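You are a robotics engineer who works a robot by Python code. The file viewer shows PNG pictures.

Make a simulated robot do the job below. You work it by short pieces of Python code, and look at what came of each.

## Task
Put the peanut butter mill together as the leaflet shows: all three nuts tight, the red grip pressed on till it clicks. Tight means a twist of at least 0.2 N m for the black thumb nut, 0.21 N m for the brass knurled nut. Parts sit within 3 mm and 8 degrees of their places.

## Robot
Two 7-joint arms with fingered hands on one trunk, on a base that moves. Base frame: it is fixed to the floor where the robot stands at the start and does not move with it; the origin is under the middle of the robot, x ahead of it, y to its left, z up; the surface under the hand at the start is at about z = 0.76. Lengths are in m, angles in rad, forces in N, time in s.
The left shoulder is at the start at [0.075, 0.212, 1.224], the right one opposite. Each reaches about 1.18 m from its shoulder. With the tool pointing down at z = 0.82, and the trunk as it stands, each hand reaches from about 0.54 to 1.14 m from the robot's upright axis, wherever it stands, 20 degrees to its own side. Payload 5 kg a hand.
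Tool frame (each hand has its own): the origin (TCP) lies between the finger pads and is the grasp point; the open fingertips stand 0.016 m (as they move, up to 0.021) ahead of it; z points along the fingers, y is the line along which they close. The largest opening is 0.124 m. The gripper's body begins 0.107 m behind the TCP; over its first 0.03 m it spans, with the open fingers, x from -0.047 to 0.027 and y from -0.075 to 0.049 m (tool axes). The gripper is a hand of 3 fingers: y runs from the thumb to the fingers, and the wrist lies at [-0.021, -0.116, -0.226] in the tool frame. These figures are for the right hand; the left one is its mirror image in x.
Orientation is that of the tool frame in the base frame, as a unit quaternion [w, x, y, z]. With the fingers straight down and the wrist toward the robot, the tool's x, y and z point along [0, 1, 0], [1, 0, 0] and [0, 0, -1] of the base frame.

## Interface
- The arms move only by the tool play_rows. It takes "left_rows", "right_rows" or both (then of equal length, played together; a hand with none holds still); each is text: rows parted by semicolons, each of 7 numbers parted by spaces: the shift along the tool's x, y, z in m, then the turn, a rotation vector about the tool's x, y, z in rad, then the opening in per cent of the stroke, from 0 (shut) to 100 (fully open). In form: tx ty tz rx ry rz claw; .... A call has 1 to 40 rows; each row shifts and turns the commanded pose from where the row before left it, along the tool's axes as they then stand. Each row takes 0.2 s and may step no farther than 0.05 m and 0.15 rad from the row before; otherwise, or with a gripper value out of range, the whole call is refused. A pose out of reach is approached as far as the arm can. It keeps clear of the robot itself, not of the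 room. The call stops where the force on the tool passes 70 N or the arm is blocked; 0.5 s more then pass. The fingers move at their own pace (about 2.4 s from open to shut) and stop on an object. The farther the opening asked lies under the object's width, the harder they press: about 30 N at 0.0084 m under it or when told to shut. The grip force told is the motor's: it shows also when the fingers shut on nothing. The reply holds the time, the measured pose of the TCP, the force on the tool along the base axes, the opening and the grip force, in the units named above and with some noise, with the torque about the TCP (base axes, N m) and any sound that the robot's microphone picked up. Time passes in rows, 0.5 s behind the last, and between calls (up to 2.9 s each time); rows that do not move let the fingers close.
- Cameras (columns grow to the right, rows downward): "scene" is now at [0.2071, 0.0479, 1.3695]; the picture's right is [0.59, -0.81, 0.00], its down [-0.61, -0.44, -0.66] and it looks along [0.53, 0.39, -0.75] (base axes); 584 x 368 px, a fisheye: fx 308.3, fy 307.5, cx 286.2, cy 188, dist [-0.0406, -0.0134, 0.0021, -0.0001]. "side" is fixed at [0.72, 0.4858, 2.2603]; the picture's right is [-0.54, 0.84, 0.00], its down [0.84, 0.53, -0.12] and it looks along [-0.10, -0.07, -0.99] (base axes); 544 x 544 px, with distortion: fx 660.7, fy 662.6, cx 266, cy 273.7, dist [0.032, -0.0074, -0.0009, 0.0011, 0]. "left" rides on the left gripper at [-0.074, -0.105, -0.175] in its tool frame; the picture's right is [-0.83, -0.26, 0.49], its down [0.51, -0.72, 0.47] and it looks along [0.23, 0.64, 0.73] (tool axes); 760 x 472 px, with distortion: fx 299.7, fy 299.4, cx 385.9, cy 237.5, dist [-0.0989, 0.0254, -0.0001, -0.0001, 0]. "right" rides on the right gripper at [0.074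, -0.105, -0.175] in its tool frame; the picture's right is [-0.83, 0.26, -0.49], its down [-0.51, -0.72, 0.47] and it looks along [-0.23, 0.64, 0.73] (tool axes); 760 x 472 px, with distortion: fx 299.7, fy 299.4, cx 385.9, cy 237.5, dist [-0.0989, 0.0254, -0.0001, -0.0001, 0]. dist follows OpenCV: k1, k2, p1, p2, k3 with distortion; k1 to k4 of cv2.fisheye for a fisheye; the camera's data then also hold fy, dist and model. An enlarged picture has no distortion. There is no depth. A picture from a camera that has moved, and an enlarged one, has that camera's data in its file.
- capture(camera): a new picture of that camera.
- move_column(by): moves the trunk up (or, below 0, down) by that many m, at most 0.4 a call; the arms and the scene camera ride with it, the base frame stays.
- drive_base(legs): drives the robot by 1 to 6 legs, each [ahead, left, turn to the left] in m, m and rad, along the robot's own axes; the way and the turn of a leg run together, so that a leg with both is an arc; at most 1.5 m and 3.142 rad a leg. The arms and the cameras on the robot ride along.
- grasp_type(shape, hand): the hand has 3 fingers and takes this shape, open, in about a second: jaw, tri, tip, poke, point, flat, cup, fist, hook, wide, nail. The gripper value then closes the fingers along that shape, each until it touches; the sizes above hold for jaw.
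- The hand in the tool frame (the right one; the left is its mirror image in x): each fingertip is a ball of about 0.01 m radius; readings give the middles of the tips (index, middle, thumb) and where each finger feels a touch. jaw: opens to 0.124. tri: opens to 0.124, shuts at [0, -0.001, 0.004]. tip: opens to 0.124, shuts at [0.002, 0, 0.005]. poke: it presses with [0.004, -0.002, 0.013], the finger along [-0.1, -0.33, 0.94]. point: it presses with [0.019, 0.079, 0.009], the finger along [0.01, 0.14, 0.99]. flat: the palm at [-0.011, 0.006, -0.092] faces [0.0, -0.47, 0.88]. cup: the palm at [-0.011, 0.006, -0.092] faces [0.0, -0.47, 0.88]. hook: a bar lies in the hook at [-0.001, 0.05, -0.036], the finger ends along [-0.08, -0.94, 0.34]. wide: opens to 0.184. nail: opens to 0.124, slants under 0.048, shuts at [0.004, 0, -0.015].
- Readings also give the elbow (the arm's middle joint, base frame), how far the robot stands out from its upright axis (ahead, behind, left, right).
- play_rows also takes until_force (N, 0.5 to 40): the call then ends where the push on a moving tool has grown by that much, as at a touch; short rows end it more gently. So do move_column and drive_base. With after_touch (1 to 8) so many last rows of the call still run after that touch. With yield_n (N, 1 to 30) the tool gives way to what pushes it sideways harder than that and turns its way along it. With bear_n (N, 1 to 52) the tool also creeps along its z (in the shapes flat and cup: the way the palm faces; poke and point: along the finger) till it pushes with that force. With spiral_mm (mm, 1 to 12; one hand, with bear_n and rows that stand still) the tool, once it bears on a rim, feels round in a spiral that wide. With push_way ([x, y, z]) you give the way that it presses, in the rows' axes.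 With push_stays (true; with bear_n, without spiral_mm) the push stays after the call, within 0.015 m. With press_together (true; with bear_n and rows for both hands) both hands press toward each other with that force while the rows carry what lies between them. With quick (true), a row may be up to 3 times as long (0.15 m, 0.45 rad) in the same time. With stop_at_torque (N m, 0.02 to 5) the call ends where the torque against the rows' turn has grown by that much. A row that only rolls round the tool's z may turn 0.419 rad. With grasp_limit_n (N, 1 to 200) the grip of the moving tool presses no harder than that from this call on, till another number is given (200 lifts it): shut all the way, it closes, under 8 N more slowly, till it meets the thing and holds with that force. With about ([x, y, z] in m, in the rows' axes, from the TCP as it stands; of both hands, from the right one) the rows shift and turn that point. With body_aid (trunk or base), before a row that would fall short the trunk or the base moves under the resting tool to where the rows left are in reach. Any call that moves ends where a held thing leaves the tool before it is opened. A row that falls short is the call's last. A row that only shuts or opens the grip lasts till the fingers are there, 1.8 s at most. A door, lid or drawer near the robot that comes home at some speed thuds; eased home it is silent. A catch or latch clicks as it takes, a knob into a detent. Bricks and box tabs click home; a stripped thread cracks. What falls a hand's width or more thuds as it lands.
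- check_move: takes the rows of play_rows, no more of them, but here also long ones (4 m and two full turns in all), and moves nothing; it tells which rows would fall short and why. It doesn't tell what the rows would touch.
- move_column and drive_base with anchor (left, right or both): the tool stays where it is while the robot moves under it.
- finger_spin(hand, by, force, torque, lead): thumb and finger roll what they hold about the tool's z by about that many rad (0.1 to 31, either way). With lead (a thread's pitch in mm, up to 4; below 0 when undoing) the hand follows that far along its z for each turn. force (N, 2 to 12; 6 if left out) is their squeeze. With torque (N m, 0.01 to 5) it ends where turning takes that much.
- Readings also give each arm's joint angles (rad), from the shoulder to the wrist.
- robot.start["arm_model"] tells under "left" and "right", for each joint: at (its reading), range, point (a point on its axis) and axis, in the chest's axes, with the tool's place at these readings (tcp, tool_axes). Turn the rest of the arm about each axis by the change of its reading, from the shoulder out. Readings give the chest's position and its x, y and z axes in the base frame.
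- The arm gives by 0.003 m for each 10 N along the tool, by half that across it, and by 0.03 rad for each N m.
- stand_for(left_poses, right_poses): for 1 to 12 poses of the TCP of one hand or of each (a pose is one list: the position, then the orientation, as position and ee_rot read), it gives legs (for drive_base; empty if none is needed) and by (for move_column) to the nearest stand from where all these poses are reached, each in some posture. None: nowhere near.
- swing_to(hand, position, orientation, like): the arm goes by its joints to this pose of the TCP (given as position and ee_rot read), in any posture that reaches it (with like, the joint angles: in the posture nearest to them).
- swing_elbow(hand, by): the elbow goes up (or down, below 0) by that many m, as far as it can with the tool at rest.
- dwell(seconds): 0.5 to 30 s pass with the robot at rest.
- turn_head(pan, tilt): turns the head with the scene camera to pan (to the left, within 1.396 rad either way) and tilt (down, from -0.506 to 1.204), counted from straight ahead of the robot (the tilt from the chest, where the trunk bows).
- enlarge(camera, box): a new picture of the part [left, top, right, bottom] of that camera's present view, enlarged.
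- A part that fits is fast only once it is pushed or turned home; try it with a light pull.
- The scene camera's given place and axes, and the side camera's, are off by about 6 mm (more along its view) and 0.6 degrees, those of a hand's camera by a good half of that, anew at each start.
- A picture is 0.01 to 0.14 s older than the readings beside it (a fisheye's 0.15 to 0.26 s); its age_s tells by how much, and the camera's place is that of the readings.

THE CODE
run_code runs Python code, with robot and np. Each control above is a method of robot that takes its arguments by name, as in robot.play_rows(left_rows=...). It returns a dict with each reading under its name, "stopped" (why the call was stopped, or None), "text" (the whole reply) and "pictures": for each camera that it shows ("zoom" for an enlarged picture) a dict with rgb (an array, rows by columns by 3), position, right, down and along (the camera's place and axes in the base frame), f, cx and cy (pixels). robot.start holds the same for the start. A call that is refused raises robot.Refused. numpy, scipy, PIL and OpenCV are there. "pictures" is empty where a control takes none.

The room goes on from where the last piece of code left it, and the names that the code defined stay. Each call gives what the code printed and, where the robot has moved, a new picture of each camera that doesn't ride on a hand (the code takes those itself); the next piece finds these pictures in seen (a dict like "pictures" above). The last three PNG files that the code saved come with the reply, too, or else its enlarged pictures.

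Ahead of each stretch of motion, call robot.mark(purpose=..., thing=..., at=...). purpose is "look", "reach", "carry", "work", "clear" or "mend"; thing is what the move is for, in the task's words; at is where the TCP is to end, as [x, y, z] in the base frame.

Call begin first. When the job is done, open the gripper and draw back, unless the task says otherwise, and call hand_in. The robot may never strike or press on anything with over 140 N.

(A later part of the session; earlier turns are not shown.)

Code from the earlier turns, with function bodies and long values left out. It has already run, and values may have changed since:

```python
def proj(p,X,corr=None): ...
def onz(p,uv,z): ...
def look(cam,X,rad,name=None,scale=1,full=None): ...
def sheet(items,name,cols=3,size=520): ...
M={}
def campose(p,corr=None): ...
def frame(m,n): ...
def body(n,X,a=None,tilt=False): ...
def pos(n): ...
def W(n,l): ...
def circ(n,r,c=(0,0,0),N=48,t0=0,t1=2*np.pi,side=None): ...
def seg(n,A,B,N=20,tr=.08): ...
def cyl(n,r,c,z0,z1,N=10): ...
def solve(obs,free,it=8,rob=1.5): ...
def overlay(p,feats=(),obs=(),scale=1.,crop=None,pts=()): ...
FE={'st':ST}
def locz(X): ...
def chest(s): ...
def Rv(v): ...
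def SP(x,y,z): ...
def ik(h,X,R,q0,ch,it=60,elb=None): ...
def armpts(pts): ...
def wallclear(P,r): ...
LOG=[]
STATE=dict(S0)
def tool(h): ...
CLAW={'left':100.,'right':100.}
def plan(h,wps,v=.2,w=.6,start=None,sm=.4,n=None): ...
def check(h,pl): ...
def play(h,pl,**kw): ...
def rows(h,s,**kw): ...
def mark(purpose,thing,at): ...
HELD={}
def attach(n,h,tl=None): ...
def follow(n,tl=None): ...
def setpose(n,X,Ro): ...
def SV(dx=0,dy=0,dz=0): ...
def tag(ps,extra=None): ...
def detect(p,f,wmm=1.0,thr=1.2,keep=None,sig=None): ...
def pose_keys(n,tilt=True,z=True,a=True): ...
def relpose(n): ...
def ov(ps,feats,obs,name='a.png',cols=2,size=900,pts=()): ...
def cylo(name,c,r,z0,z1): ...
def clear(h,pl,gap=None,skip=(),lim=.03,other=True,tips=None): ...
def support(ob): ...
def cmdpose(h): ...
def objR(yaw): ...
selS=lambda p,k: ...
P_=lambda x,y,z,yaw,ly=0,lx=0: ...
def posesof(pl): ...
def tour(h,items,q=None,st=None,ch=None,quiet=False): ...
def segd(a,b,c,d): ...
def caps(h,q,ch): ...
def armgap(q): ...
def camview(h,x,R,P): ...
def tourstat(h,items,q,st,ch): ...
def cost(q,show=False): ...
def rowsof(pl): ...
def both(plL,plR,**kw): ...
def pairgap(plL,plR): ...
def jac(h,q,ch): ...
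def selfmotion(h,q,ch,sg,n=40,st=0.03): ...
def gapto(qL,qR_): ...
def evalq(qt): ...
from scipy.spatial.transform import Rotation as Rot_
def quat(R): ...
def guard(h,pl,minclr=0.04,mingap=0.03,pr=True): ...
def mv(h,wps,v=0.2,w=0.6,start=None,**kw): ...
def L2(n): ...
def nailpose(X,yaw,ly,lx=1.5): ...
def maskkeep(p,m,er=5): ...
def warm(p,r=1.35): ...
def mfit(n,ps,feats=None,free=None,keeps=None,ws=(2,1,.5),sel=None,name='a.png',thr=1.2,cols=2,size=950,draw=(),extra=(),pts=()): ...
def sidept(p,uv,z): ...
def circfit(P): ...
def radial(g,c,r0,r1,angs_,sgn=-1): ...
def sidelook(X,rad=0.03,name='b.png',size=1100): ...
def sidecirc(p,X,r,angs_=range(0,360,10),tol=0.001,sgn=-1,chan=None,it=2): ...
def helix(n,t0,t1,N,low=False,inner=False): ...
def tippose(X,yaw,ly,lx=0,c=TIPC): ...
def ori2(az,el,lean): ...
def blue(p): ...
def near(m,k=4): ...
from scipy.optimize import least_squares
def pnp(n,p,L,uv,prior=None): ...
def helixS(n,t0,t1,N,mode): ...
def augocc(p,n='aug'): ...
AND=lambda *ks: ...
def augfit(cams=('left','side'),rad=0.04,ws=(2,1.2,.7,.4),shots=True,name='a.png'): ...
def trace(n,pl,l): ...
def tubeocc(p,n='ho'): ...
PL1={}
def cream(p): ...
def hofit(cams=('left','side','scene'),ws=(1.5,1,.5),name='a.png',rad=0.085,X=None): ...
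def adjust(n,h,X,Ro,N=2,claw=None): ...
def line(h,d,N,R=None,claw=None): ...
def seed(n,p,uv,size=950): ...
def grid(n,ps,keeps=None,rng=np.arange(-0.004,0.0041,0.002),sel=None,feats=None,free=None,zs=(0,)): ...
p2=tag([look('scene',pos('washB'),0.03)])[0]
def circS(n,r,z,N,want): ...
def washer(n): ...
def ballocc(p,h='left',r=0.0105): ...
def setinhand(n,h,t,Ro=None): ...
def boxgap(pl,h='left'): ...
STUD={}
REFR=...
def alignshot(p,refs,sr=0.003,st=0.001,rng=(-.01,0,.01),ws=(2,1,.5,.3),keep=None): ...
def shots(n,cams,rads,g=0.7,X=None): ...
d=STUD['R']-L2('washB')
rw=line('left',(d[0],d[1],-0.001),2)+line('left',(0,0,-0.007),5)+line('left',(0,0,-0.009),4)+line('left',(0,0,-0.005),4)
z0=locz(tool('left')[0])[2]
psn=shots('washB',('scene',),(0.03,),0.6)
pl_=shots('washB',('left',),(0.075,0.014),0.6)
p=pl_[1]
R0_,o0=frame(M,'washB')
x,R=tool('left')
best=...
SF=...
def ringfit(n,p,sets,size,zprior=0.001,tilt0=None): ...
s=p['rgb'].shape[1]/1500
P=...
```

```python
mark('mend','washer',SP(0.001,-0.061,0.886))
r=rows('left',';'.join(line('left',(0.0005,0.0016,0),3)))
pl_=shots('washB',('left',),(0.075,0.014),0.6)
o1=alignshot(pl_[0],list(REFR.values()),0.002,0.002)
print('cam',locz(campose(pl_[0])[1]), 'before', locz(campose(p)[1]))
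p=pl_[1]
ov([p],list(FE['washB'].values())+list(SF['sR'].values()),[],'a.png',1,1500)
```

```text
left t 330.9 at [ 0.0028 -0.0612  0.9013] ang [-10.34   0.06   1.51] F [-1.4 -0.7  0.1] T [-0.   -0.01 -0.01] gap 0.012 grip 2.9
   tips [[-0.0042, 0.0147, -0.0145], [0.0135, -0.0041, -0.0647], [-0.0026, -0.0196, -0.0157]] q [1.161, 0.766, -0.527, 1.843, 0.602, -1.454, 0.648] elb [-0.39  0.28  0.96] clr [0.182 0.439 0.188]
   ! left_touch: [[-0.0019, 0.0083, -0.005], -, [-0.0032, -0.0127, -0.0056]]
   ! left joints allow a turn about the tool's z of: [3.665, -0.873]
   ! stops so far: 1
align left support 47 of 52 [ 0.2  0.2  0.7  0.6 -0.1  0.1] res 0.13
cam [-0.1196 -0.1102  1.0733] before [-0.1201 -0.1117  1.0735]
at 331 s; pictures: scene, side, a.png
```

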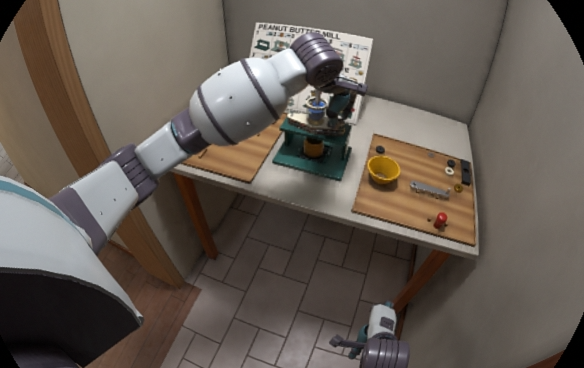

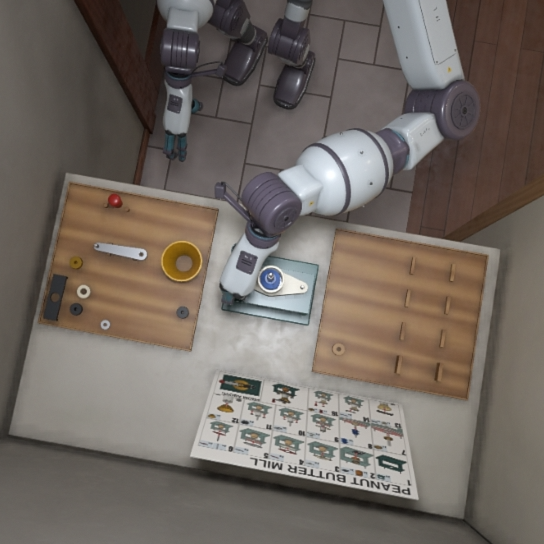

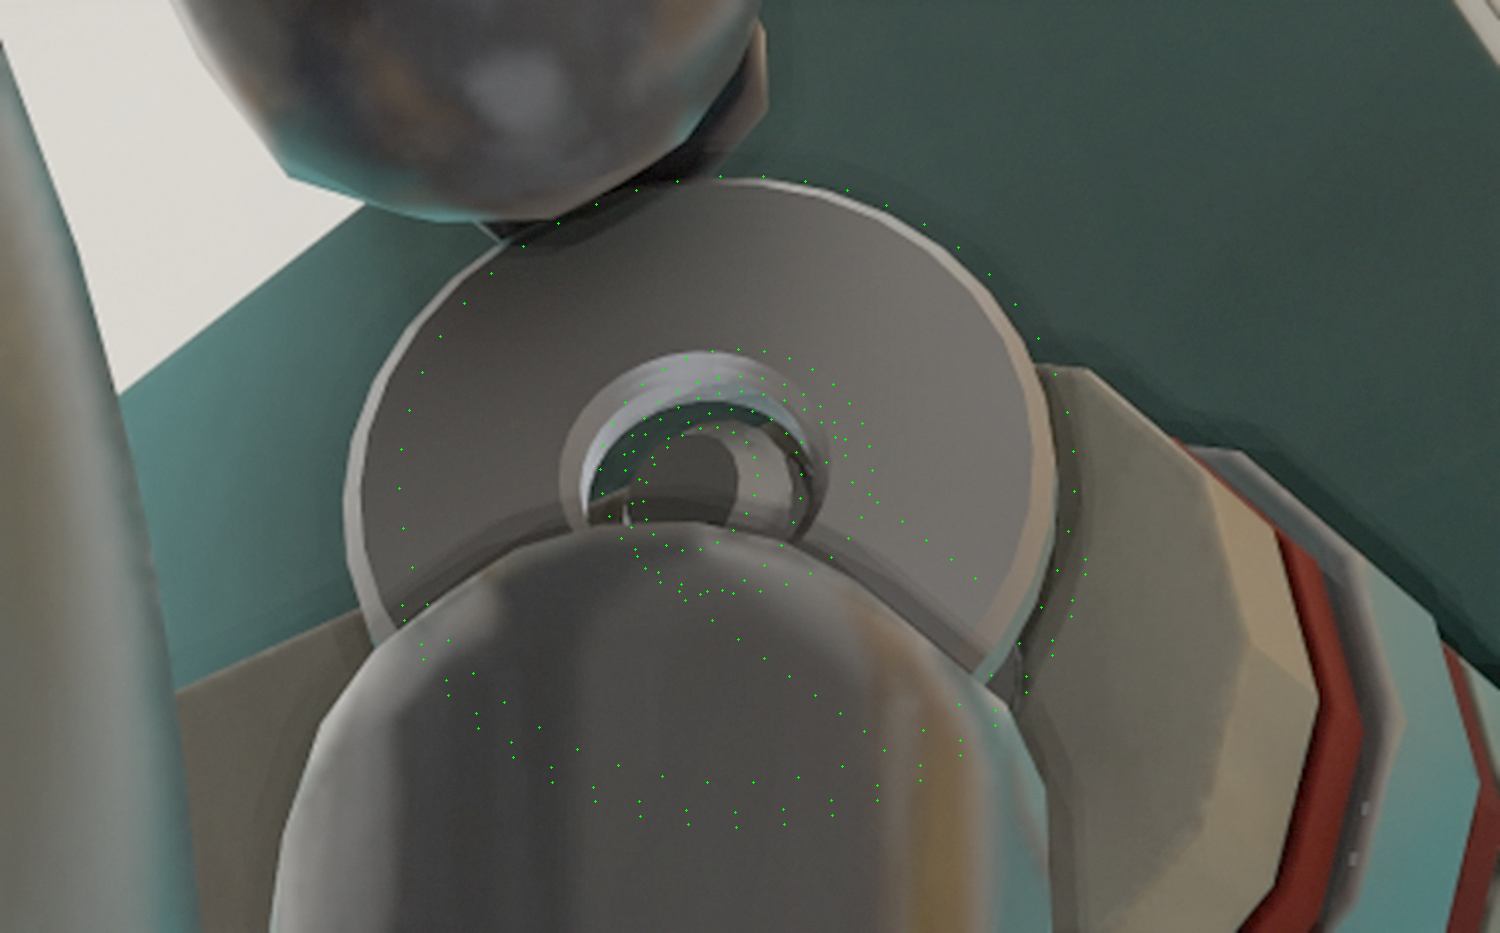

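```python
M['washB.z']=0.9072
ringfit('washB',p,[(0.01036,0,[(362,490),(375,410),(420,325),(480,262),(770,184),(870,220),(940,262),(1000,340),(1031,440),(1025,560),(985,655),(395,622),(368,560)]),(0.00417,0,[(560,480),(582,408),(640,362),(700,350),(770,373),(812,420),(829,480),(812,525)])],1500,0.0003)
P=np.array([locz(onz(p,np.array(u,float)*s,0.9072)) for u in [(738,485),(725,450),(690,432),(645,455),(630,490),(732,515)]]); print(circfit(P[:,:2]))
print('mid',locz(W('washB',[0,0,-0.00115])),'bottom',locz(W('washB',[0,0,-0.0023])))
psn=shots('washB',('scene',),(0.03,),0.6)
o2=alignshot(psn[0],[REFR['R'],REFR['near'],FE['ho']['ro'],FE['ho']['ri']],0.002,0.0005)
c=proj(psn[0],pos('washB')[None])[0]
im=overlay(psn[0],list(FE['washB'].values())[:2]+list(SF['sR'].values()),[],6.0,[int(c[0]-70),int(c[1]-60),int(c[0]+70),int(c[1]+80)]) 
im.save('a.png')
```

```text
rms mm 0.12198507841271244
washB at [ 0.0004 -0.0663  0.9071] yaw 74.38 top leans (x,y) deg [ -9.44 -23.07]
(array([ 0.0001, -0.0656]), np.float64(0.0019909314943656223))
mid [ 0.0006 -0.0658  0.9061] bottom [ 0.0008 -0.0654  0.905 ]
align scene support 82 of 123 [-0.7 -0.3 -0.3 -0.1  0.1 -0.1] res 0.94
at 331 s; pictures: a.png
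```

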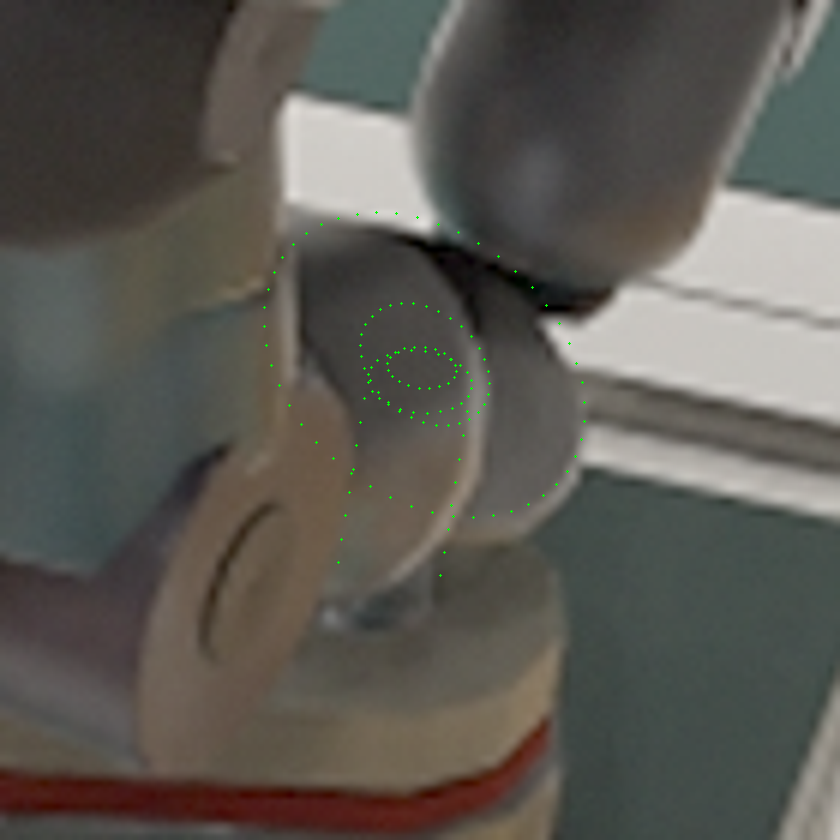

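```python
mark('carry','washer',SP(0.002,-0.061,0.886))
z0=locz(tool('left')[0])[2]
r=rows('left',';'.join(line('left',(-0.0003,0.0002,-0.004),4)+line('left',(0,0,-0.012),8)),until_force=2.5)
print('went',locz(tool('left')[0])[2]-z0)
X=SP(0,-0.066,0.895)
pl_=shots('washB',('left',),(0.02,),0.6,X=X); psn=shots('washB',('scene',),(0.03,),0.6,X=X)
sheet(pl_+psn,'a.png',2,950)
```

```text
left t 334.3 at [ 0.0031 -0.0622  0.8846] ang [-10.25   0.03   1.47] F [1.  0.3 1.2] T [ 0.01  0.05 -0.02] gap 0.0093 grip 3.0
   tips [[-0.0061, 0.0126, -0.0149], [0.0135, -0.0041, -0.0647], [-0.0022, -0.0165, -0.0172]] q [1.143, 0.761, -0.531, 1.833, 0.588, -1.433, 0.648] elb [-0.4   0.28  0.96] clr [0.184 0.438 0.179]
   ! left_touch: [[-0.0004, 0.0056, -0.0072], -, -]
   ! left joints allow a turn about the tool's z of: [3.665, -2.094]
   ! stops so far: 1
   ! stopped in row 12 (left hand): the force on the tool changed by as much as was asked; the commanded pose now lies on the row's line, as far along as the tool got
went -0.016637869949864936
at 334 s; pictures: scene, side, a.png
```

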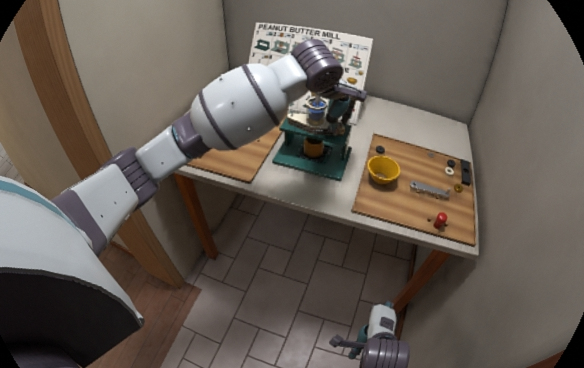

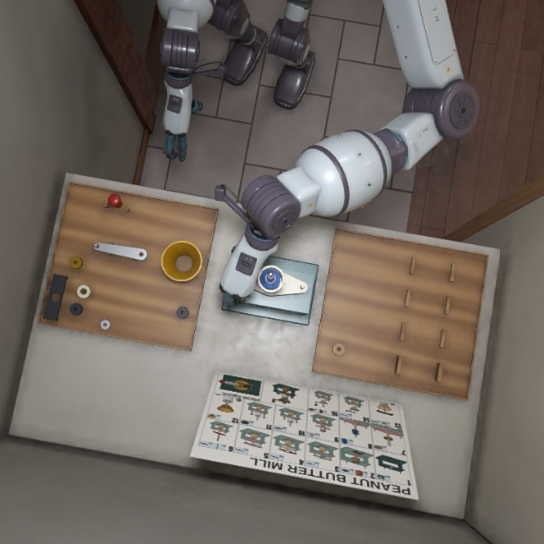

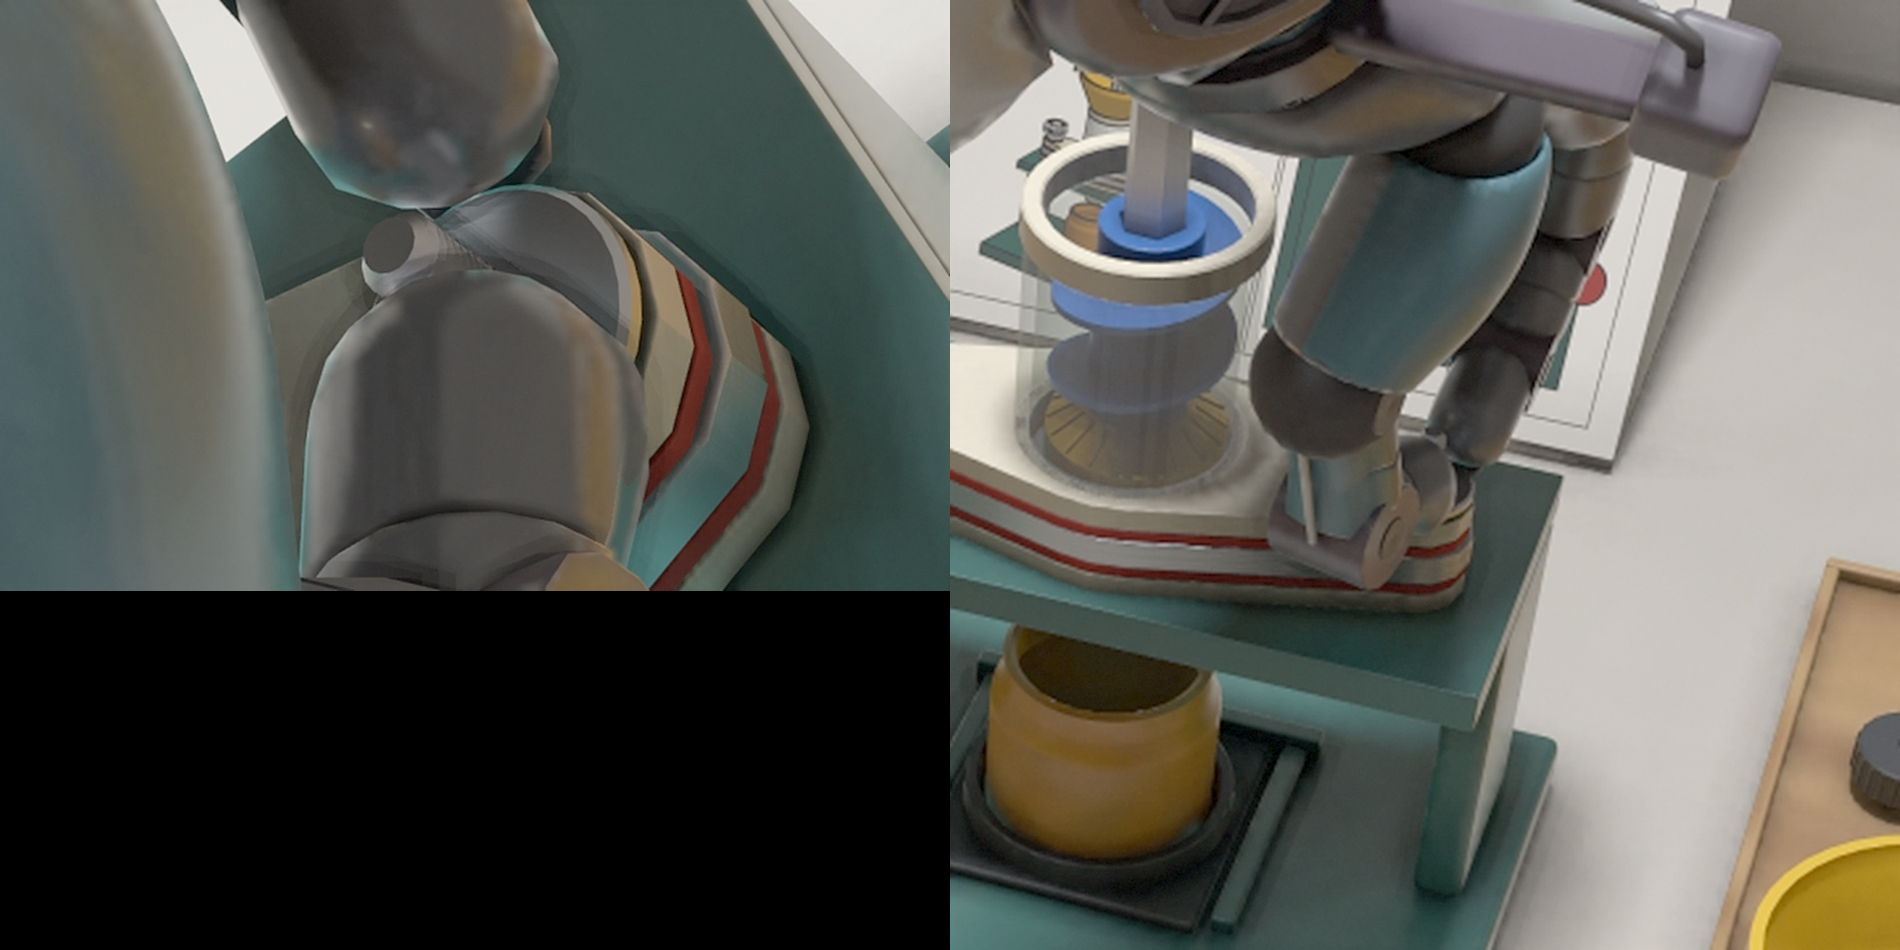

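```python
lg=[l for l in LOG if abs(l['t']-323.4)<0.06][-1]
xt=np.array(lg['left_position']); Rt=Rot_.from_quat(np.roll(lg['left_ee_rot'],-1)).as_matrix()
C=campose(p2)[1]; s=p2['rgb'].shape[1]/950
def intool(uv,xp):
    d=onz(p2,np.array(uv,float)*s,0.5)-C; Cl=(C-xt)@Rt; dl=d@Rt; return (Cl+dl*(xp-Cl[0])/dl[0]).round(4)
for nm,uv,xp in [('DIP',(692,511),-0.0165),('PIP',(843,460),-0.0175),('thumbIP',(287,408),-0.016),('idx ball',(578,474),-0.0048),('th ball',(420,430),-0.003),('mid DIP',(546,326),0.001),('mid PIP',(705,386),0.001)]: print(nm,intool(uv,xp))
pr_=tag([look('side',SP(0.15,-0.38,0.768),0.06)])[0]
pts=[SP(x_,y_,0.7658) for x_ in (0.16,0.17,0.18) for y_ in (-0.33,-0.36,-0.39,-0.42)]
ov([pr_,PL1['washA']],list(FE['washA'].values())[:2],[],'a.png',2,950,pts)
```

```text
DIP [-0.0165  0.0358 -0.0216]
PIP [-0.0175  0.0551 -0.0452]
thumbIP [-0.016  -0.0457 -0.0297]
idx ball [-0.0048  0.0171 -0.0139]
th ball [-0.003  -0.015  -0.0166]
mid DIP [ 0.001  -0.0008 -0.0495]
mid PIP [ 0.001   0.0328 -0.0404]
at 334 s; pictures: a.png
```

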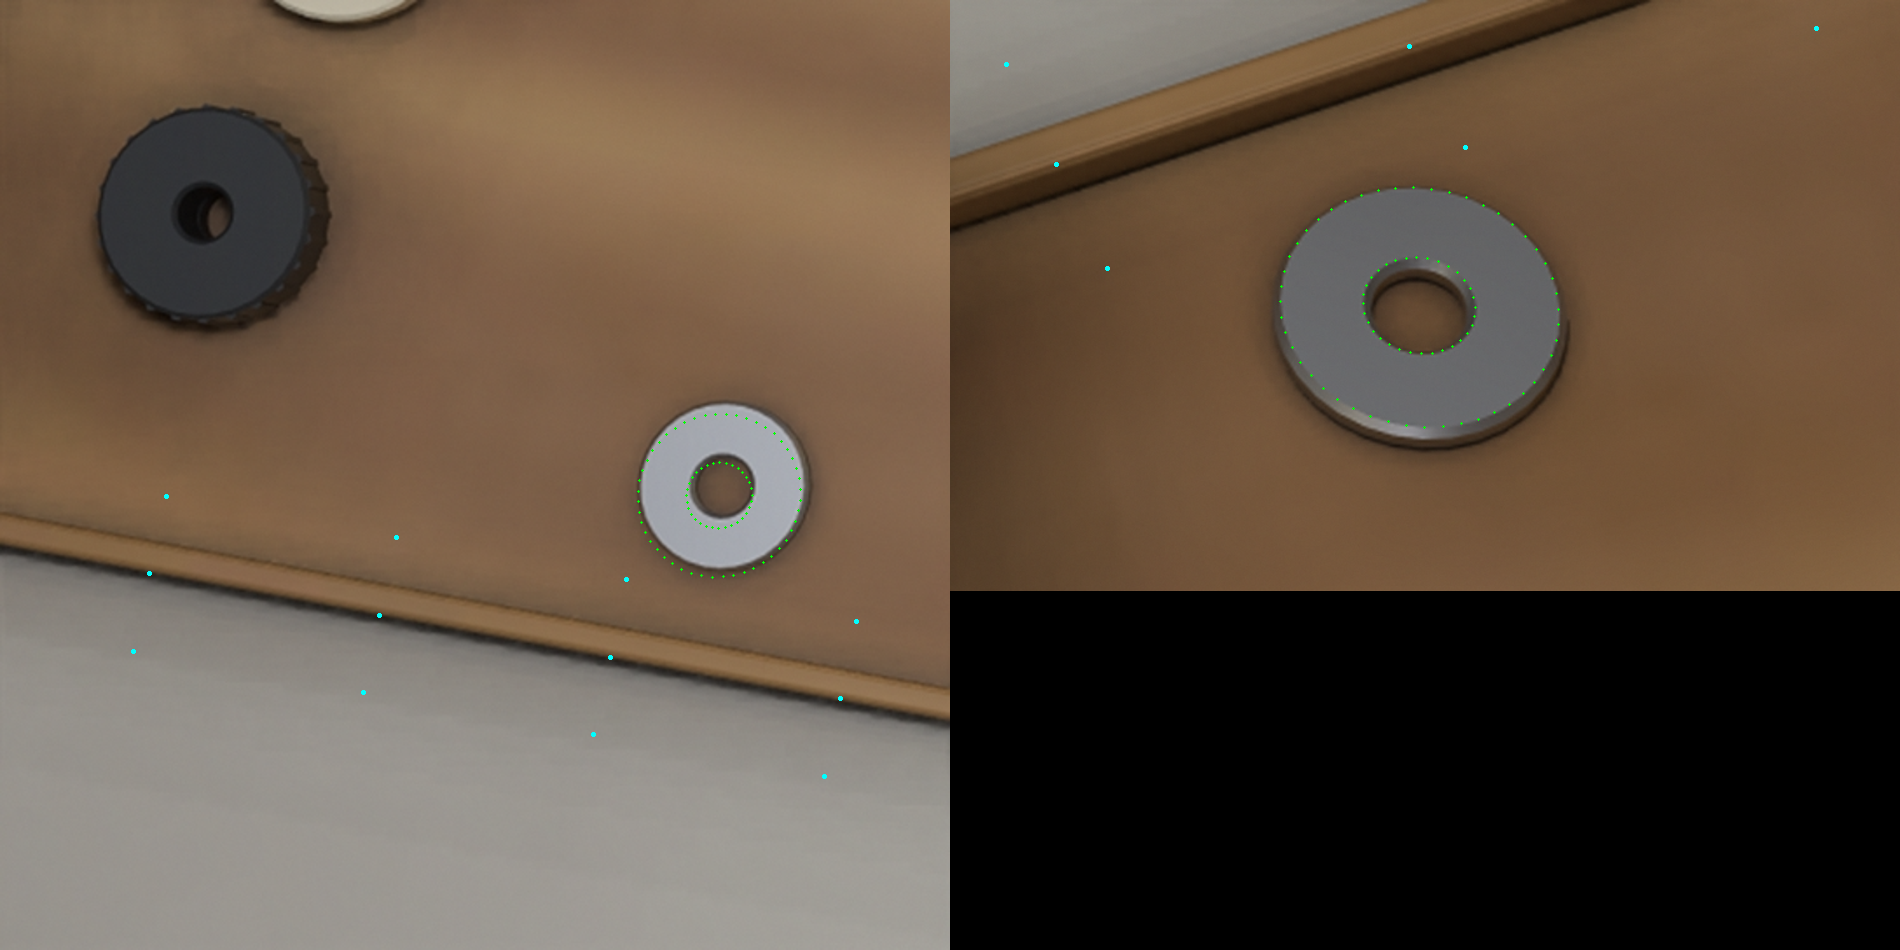

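```python
HELD.pop('washB',None); setpose('washB',SP(0,-0.066,0.8928),objR(0))
setpose('washA',SP(0.1468,-0.3498,0.7679),objR(0))
cylo('nutA',L2('nutA')[:2],0.014,0.765,0.78); cylo('nutB',L2('nutB')[:2],0.014,0.765,0.78); cylo('bush',L2('bush')[:2],0.015,0.765,0.778); cylo('bnut',L2('bnut')[:2],0.014,0.765,0.781)
NAILC=np.array([-0.0038,-0.0005,-0.0042])
Rg=ori2(-65,1.5,0); w=pos('washA').copy(); w[2]=0.7658; Xg=w-Rg@NAILC; print(locz(Xg))
x,R=tool('left')
wps=[(x+[0,0,0.03],R),(SP(0.02,-0.12,0.935),ori2(-12,1.5,0)),(SP(0.10,-0.27,0.89),ori2(-45,1.5,0)),(Xg+[0,0,0.06],Rg),(Xg+[0,0,0.02],Rg,{'v':0.05})]
CLAW['left']=19
pl=plan('left',wps,v=0.15,w=0.7,start=cmdpose('left')); guard('left',pl); clear('left',pl,gap=0.024); print(boxgap(pl))
pl2=plan('left',wps[:-1]+[(Xg,Rg)],v=0.15,w=0.7,start=cmdpose('left')); check('left',pl2)
CLAW['left']=0
```

```text
[ 0.1505 -0.3487  0.7616]
guard: rows 19 clr [0.183 0.229 0.162] armgap 0.270 margin 0.50(j6) err 0.0000 q [ 1.61  0.13 -0.71  0.57  1.13 -1.03 -0.76]
clear: studR 5.8 mm (row 1), shaft 14.2 mm (row 1), table 19.1 mm (row 19), stack 6.6 mm (row 1), aug 17.7 mm (row 1), tube 10.3 mm (row 1)
[np.float64(6.4), np.float64(16.4)]
sim rows 17 q [ 1.61  0.12 -0.7   0.51  1.14 -1.   -0.81] minmargin [1.35 0.52 1.84 0.47 1.72 0.5  2.19] elb [-0.28 -0.05  1.04] clr [0.183 0.229 0.151]
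every row is in reach
left fingertips at the last pose, as now bent (base frame): [[0.878, 0.14, 0.777], [0.877, 0.166, 0.827], [0.858, 0.161, 0.778]]
at 334 s; pictures: scene, side
```

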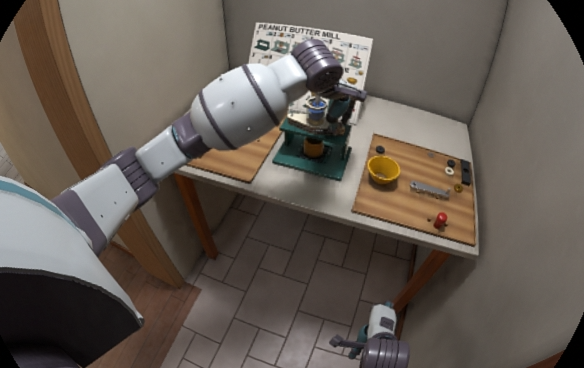

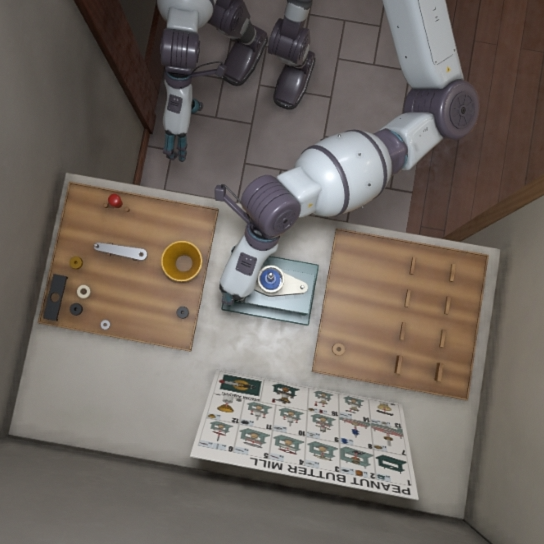

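```python
MILL=[(SP(0,0,0.87),SP(0,0,0.948),0.027),(SP(0,0,0.948),SP(0,0,1.0216),0.007),(SP(0,-0.066,0.88),SP(0,0.066,0.88),0.03)]
def guard(h,pl,minclr=0.04,mingap=0.03,minmill=0.015,pr=True):
    ch=chest(STATE); q=np.array(STATE[h+'_joint angles']); o='left' if h=='right' else 'right'; qo=np.array(STATE[o+'_joint angles'])
    cl=[];mg=[];er=[];gp=[];ml=[]
    for Xi,Qi,c in pl[1]:
        q,e,m_,pts=ik(h,Xi,Qi,q,ch,it=10); cl.append(wallclear(*armpts(pts))); mg.append(m_); er.append(e); cp=caps(h,q,ch)[0]
        gp.append(min(segd(a_,b_,e_,f)-r1-r2 for a_,b_,r1 in cp[1:] for e_,f,r2 in caps(o,qo,ch)[0][1:]))
        arm=[cp[1],(pts[5],Xi+Qi@np.array([0.02*(1 if h=='left' else -1),-0.075,-0.17]),0.05),cp[4]]
        ml.append(min(segd(a_,b_,e_,f)-r1-r2 for a_,b_,r1 in arm for e_,f,r2 in MILL))
    cl=np.min(cl,0); mg=np.min(mg,0)
    if pr: print('guard: rows',len(pl[1]),'clr',cl.round(3),'armgap %.3f'%min(gp),'mill %.3f(row %d)'%(min(ml),np.argmin(ml)+1),'margin %.2f(j%d)'%(mg.min(),mg.argmin()+1),'err %.4f'%max(er),'q',q.round(2))
    assert cl.min()>minclr and min(gp)>mingap and mg.min()>0.0 and min(ml)>minmill, 'unsafe path'
wps[1]=(SP(0.008,-0.125,0.935),ori2(-8,1.5,0))
CLAW['left']=19
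pl=plan('left',wps,v=0.15,w=0.7,start=cmdpose('left')); guard('left',pl); print(boxgap(pl))
mark('clear','washer',wps[1][0])
r=rows('left','0 0 0 0 0 0 19')
pl=plan('left',wps,v=0.15,w=0.7,start=cmdpose('left')); guard('left',pl)
mark('reach','second washer',Xg)
r=play('left',pl)
ps=shots('washA',('left',),(0.03,),0.7)
ob=grid('washA',ps,keeps=[ballocc(ps[0])],sel=lambda p,k:k in('ro','ri','oc'))
x,R=tool('left'); print('nail mid',locz(x+R@NAILC),'washer in tool',R.T@(pos('washA')-x))
pw=shots('washB',('scene','side'),(0.03,),0.8)
ov(ps+pw,list(FE['washA'].values())[:2]+list(FE['washB'].values())[:2],ob,'a.png',2,950)
```

```text
guard: rows 20 clr [0.183 0.229 0.162] armgap 0.271 mill 0.029(row 1) margin 0.46(j6) err 0.0000 q [ 1.62  0.14 -0.71  0.57  1.13 -1.03 -0.76]
[np.float64(6.4), np.float64(16.4)]
left t 335.4 at [ 0.0017 -0.0617  0.8858] ang [-10.26  -0.08   1.39] F [ 1.2 -0.7  2.5] T [0.03 0.02 0.02] gap 0.0232 grip 0.0
   tips [[-0.0052, 0.0215, -0.0135], [0.0126, -0.0046, -0.0566], [-0.0031, -0.022, -0.0167]] q [1.141, 0.763, -0.531, 1.836, 0.588, -1.433, 0.648] elb [-0.4   0.29  0.96] clr [0.183 0.439 0.179]
   ! left_mean force: [1.23, 0.37, 1.54]
   ! left_touch: [-, -, [0.0015, -0.0148, -0.0059]]
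   ! right_mean force: [-0.1, 0.23, -0.11]
   ! left joints allow a turn about the tool's z of: [3.665, -2.094]
   ! stops so far: 1
guard: rows 20 clr [0.183 0.229 0.162] armgap 0.271 mill 0.029(row 1) margin 0.46(j6) err 0.0000 q [ 1.62  0.13 -0.71  0.56  1.13 -1.03 -0.76]
left t 339.8 at [ 0.1514 -0.348   0.7818] ang [-64.76  -0.13   1.4 ] F [-0.3 -0.2  0.2] T [-0.02 -0.04  0.02] gap 0.0239 grip 0.1
   tips [[-0.0052, 0.0215, -0.0135], [0.0126, -0.0046, -0.0566], [-0.0036, -0.0232, -0.0156]] q [1.611, 0.126, -0.674, 0.562, 1.093, -1.033, -0.764] elb [-0.28 -0.04  1.04] clr [0.473 0.228 0.162]
   ! left joints allow a turn about the tool's z of: [0.175, -1.92]
   ! stops so far: 1
support 55 res 0.35
washA at [ 0.1463 -0.3497  0.7679] yaw 0.00 top leans (x,y) deg [0. 0.]
nail mid [ 0.1477 -0.3491  0.786 ] washer in tool [-0.0053 -0.001   0.0138]
at 340 s; pictures: scene, side, a.png
```

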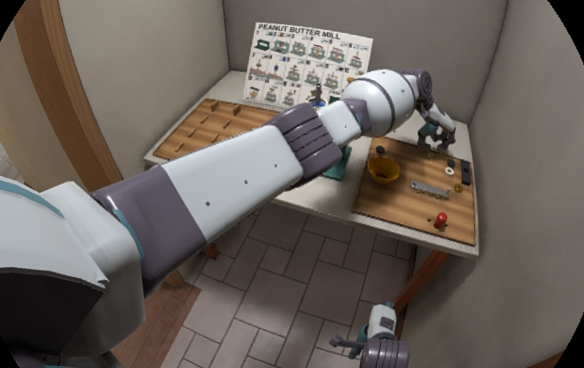

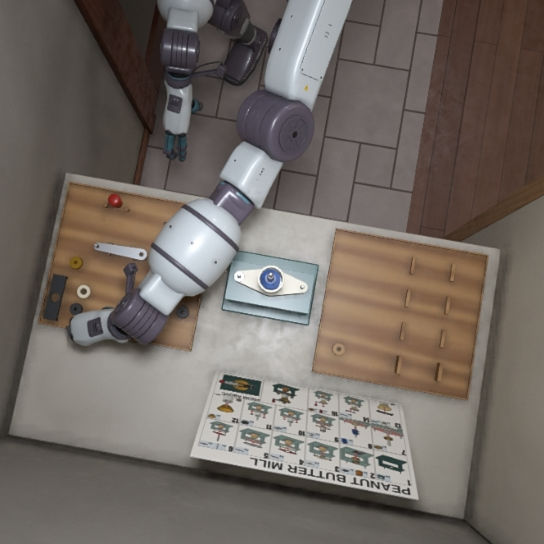

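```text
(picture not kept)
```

```python
rw=line('left',(-0.0012,-0.0005,-0.013),3)+line('left',(0,0,-0.011),7)
r=rows('left',';'.join(rw),until_force=3)
x,R=tool('left')
ps=shots('washA',('left',),(0.025,),0.7)
ob=grid('washA',ps,keeps=[ballocc(ps[0])],sel=lambda p,k:k in('ro','ri','oc'),rng=(-0.002,0,0.002))
t=R.T@(pos('washA')-x); print('washer in tool',t)
assert r['stopped'] and abs(t[0]+0.004)<0.002 and abs(t[1])<0.003
r=rows('left',';'.join(['0 0 0 0 0 0 19']*3+['0 0 0 0 0 0 0']*3),bear_n=3.5,grasp_limit_n=5); CLAW['left']=0
ps2=shots('washA',('left',),(0.025,),0.7)
ov(ps+ps2,list(FE['washA'].values())[:2],ob,'a.png',2,950)
```

```text
left t 342.7 at [ 0.1496 -0.3493  0.7599] ang [-64.72  -0.15   1.29] F [-0.7 -0.6  0. ] T [0.03 0.01 0.  ] gap 0.0248 grip 0.1
   tips [[-0.0049, 0.0214, -0.0153], [0.0126, -0.0046, -0.0566], [-0.0033, -0.0225, -0.0174]] q [1.606, 0.108, -0.665, 0.511, 1.094, -1.004, -0.803] elb [-0.29 -0.05  1.04] clr [0.478 0.228 0.149]
   ! left joints allow a turn about the tool's z of: [0.0, -1.92]
   ! stops so far: 1
   ! stopped in row 10 (left hand): the force on the tool changed by as much as was asked; the commanded pose now lies on the row's line, as far along as the tool got
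support 40 res 0.35
washA at [ 0.1455 -0.3503  0.7679] yaw 0.00 top leans (x,y) deg [0. 0.]
washer in tool [-0.0041 -0.0007 -0.008 ]
left t 344.4 at [ 0.1512 -0.3485  0.7602] ang [-64.65  -0.14   1.37] F [ 0.3 -1.   2.6] T [-0.    0.02  0.01] gap 0.0155 grip 5.1
   tips [[-0.0046, 0.0161, -0.0145], [0.0132, -0.0051, -0.0602], [-0.0028, -0.0201, -0.0165]] q [1.607, 0.105, -0.663, 0.504, 1.096, -1.002, -0.808] elb [-0.28 -0.05  1.04] clr [0.479 0.227 0.149]
   ! left_mean force: [-0.21, -0.04, 3.11]
   ! left_touch: [[-0.0039, 0.0086, -0.0062], -, [-0.0019, -0.0147, -0.0071]]
   ! right_mean force: [0.16, 0.09, -0.12]
   ! left joints allow a turn about the tool's z of: [0.0, -1.92]
   ! stops so far: 1
at 344 s; pictures: scene, side, a.png
```

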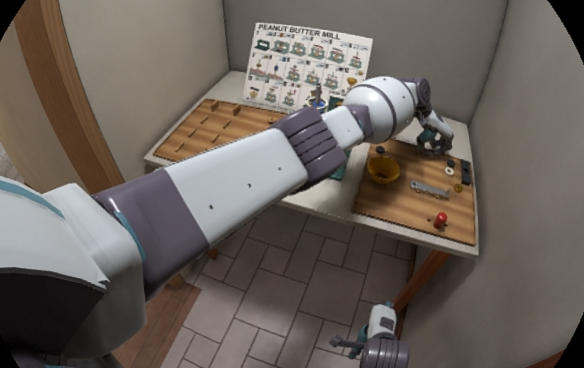

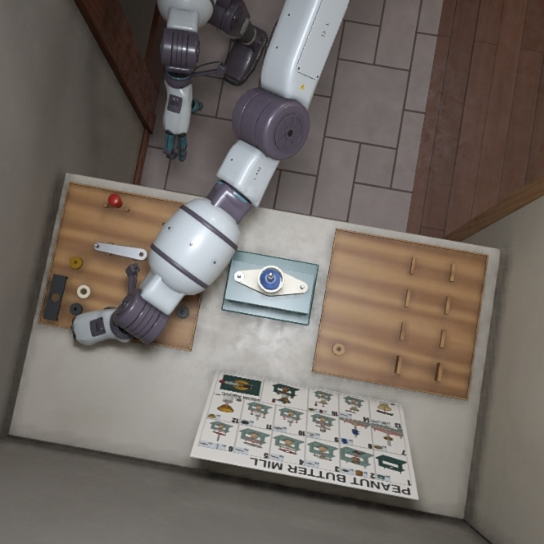

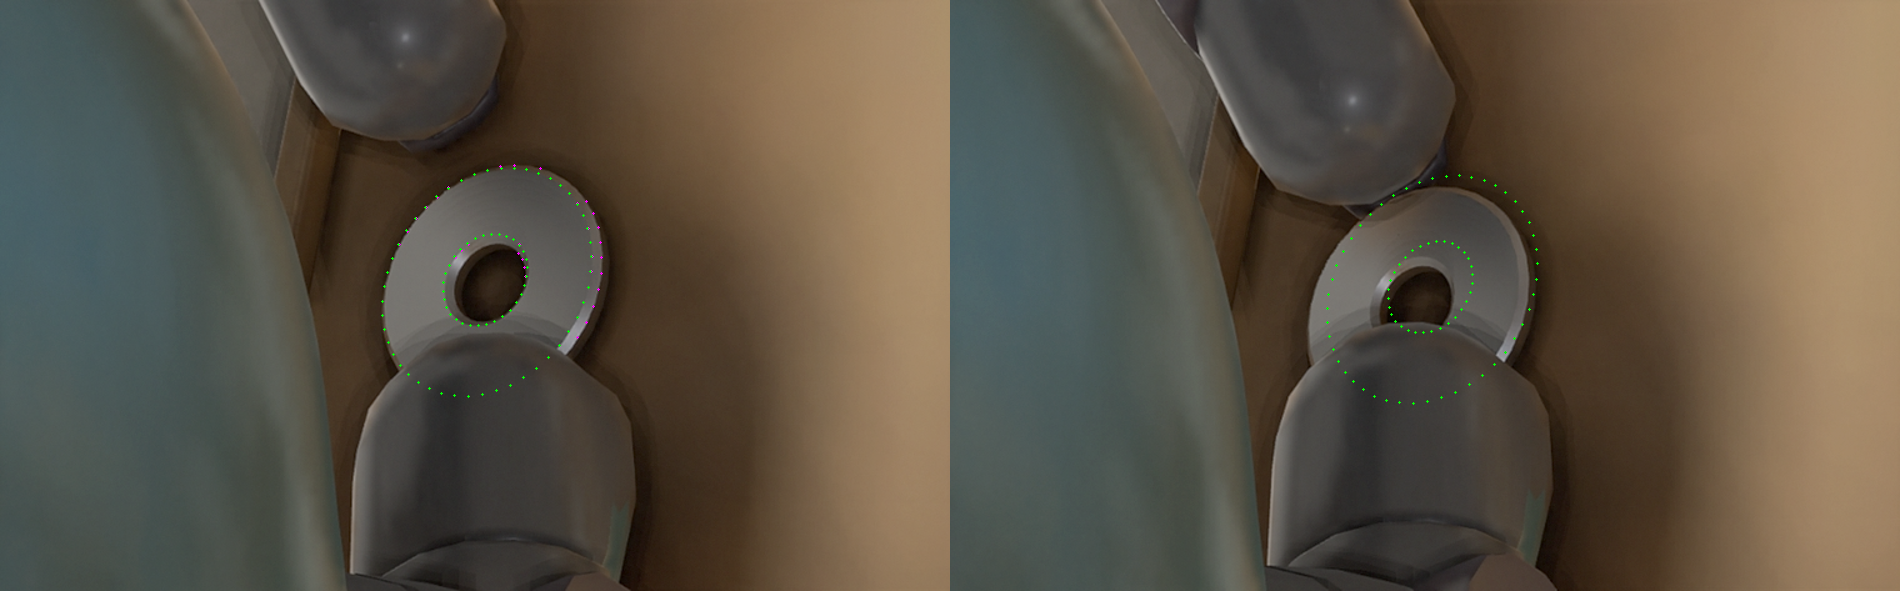

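```python
mark('carry','second washer',SP(0,0.066,0.886))
r=rows('left',';'.join(line('left',(0,0,0.004),2)+line('left',(0,0,0.008),1)))
setinhand('washA','left',(-0.0035,-0.002,-0.0068),objR(0))
ps=shots('washA',('left',),(0.018,),0.7); p=ps[0]
ob=grid('washA',[p],keeps=[ballocc(p)],rng=(-0.002,-0.001,0,0.001,0.002))
ob=mfit('washA',[p],keeps=[ballocc(p)],free=pose_keys('washA',True,False,False),ws=(.4,.3,.2),size=1100)
x,R=tool('left'); print('washer in tool',R.T@(pos('washA')-x))
attach('washA','left')
Ra=ori2(-35,1.5,0); Xa=SP(0,0.066,0.9072+0.0023+0.005)-Ra@HELD['washA'][2]
wps=[(x+[0,0,0.05],R),(SP(0.08,-0.22,0.95),ori2(-50,1.5,0)),(SP(0.015,-0.08,1.05),Ra),(SP(0,0.03,1.05),Ra),(Xa+SV(0,0.004,0.1),Ra),(Xa+[0,0,0.03],Ra),(Xa,Ra,{'v':0.035})]
pl=plan('left',wps,v=0.13,w=0.6,start=cmdpose('left')); guard('left',pl); clear('left',pl); print(boxgap(pl))
```

```text
left t 345.6 at [ 0.1504 -0.3479  0.7698] ang [-64.67  -0.21   1.33] F [0.5 0.4 0.2] T [ 0.05 -0.    0.  ] gap 0.0132 grip 3.5
   tips [[-0.0045, 0.016, -0.0142], [0.0136, -0.0044, -0.0657], [-0.0028, -0.02, -0.0165]] q [1.602, 0.119, -0.665, 0.545, 1.086, -1.019, -0.78] elb [-0.28 -0.05  1.03] clr [0.475 0.229 0.153]
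   ! left_touch: [[-0.0025, 0.0091, -0.0058], -, [-0.003, -0.0138, -0.0059]]
   ! left joints allow a turn about the tool's z of: [0.175, -1.92]
   ! stops so far: 1
support 45 res 0.57
washA at [ 0.1461 -0.3484  0.7765] yaw 0.00 top leans (x,y) deg [0. 0.]
res 0.53 n 52
washA at [ 0.1461 -0.3484  0.7765] yaw 0.00 top leans (x,y) deg [ 0.44 -0.34]
washer in tool [-0.0041 -0.0013 -0.0068]
guard: rows 33 clr [0.117 0.227 0.158] armgap 0.264 mill 0.032(row 8) margin 0.48(j6) err 0.0000 q [ 1.02  0.96 -0.31  1.74  1.08 -1.25 -0.01]
clear: studL 5.7 mm (row 33), shaft 18.2 mm (row 33), table 13.2 mm (row 1), stack 19.7 mm (row 33), aug 15.9 mm (row 33), tube 8.4 mm (row 33)
[np.float64(26.7), np.float64(15.1)]
at 346 s; pictures: scene, side, a.png
```

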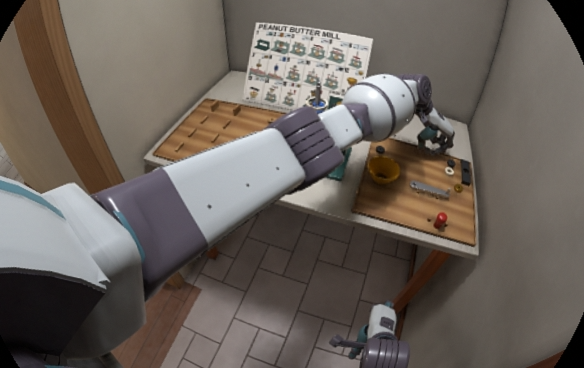

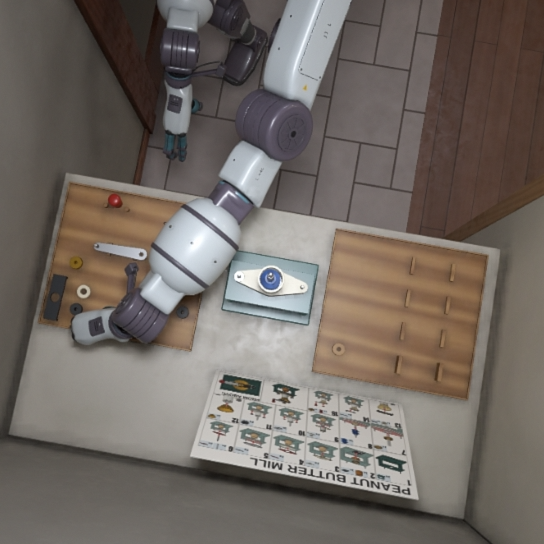

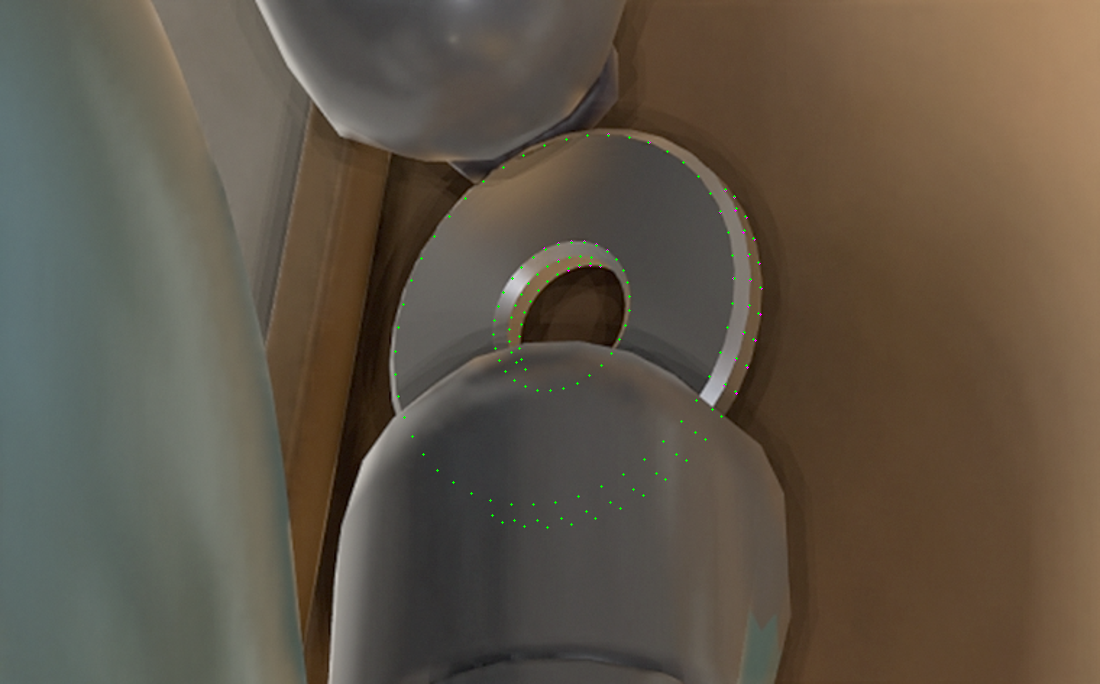

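```python
wps=[(x+[0,0,0.05],R),(SP(0.06,-0.22,0.95),ori2(-50,1.5,0)),(SP(-0.025,-0.08,1.045),Ra),(SP(-0.035,0.025,1.045),Ra),(Xa+SV(-0.008,0.004,0.09),Ra),(Xa+[0,0,0.03],Ra),(Xa,Ra,{'v':0.035})]
pl=plan('left',wps,v=0.13,w=0.6,start=cmdpose('left')); guard('left',pl); clear('left',pl); print(boxgap(pl))
r=play('left',pl)
follow('washA'); relpose('washA')
REFL={'L':seg('st',(0.047,'st.hy',0),(-0.031,'st.hy',0),24,0.0),'near':seg('st',('st.x0',0.087,0),('st.x0',-0.08,0),40,0.0),'ro':FE['ho']['ro'],'ri':FE['ho']['ri'],'e3':FE['ho']['e3'],'e2':FE['ho']['e2']}
pl_=shots('washA',('left',),(0.085,0.018),0.6); psn=shots('washA',('scene','side'),(0.04,),0.6)
ov(pl_+psn,list(FE['washA'].values())[:2]+list(REFL.values())+list(SF['sL'].values()),[],'a.png',2,950)
```

```text
guard: rows 33 clr [0.116 0.227 0.158] armgap 0.264 mill 0.034(row 7) margin 0.46(j6) err 0.0000 q [ 1.01  0.96 -0.3   1.74  1.08 -1.25 -0.02]
clear: studL 5.7 mm (row 33), shaft 18.2 mm (row 33), table 13.3 mm (row 1), stack 19.7 mm (row 33), aug 15.9 mm (row 33), tube 8.4 mm (row 33)
[np.float64(26.7), np.float64(-0.9)]
left t 352.6 at [0.0052 0.0696 0.9067] ang [-35.37   0.22   1.46] F [ 0.6  0.7 -0.8] T [ 0.   -0.02 -0.01] gap 0.0118 grip 3.0
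   tips [[-0.0042, 0.015, -0.0139], [0.013, -0.0043, -0.0649], [-0.0028, -0.02, -0.0165]] q [1.012, 0.949, -0.293, 1.728, 1.087, -1.253, -0.03] elb [-0.45  0.36  0.99] clr [0.124 0.599 0.212]
   ! left_touch: [[-0.002, 0.0088, -0.0048], -, [-0.0024, -0.013, -0.0058]]
   ! left joints allow a turn about the tool's z of: [2.967, -1.571]
   ! stops so far: 1
washA at [0.0016 0.0671 0.9135] yaw 29.29 top leans (x,y) deg [0.69 0.35]
at 353 s; pictures: scene, side, a.png
```

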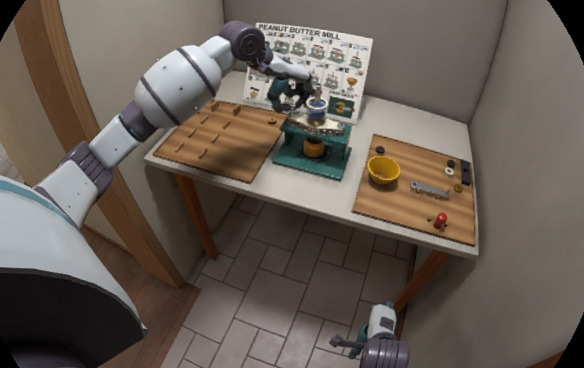

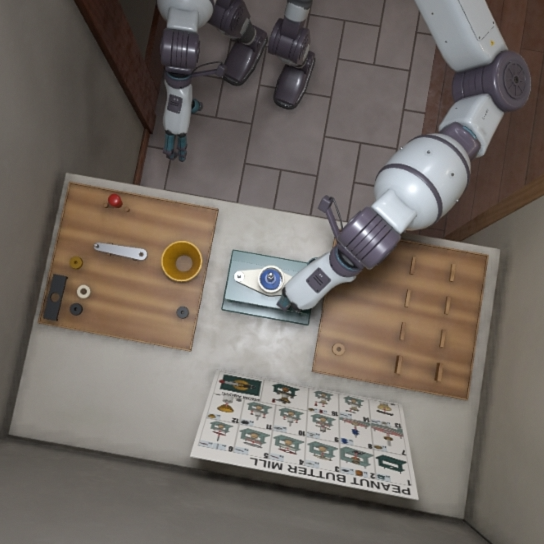

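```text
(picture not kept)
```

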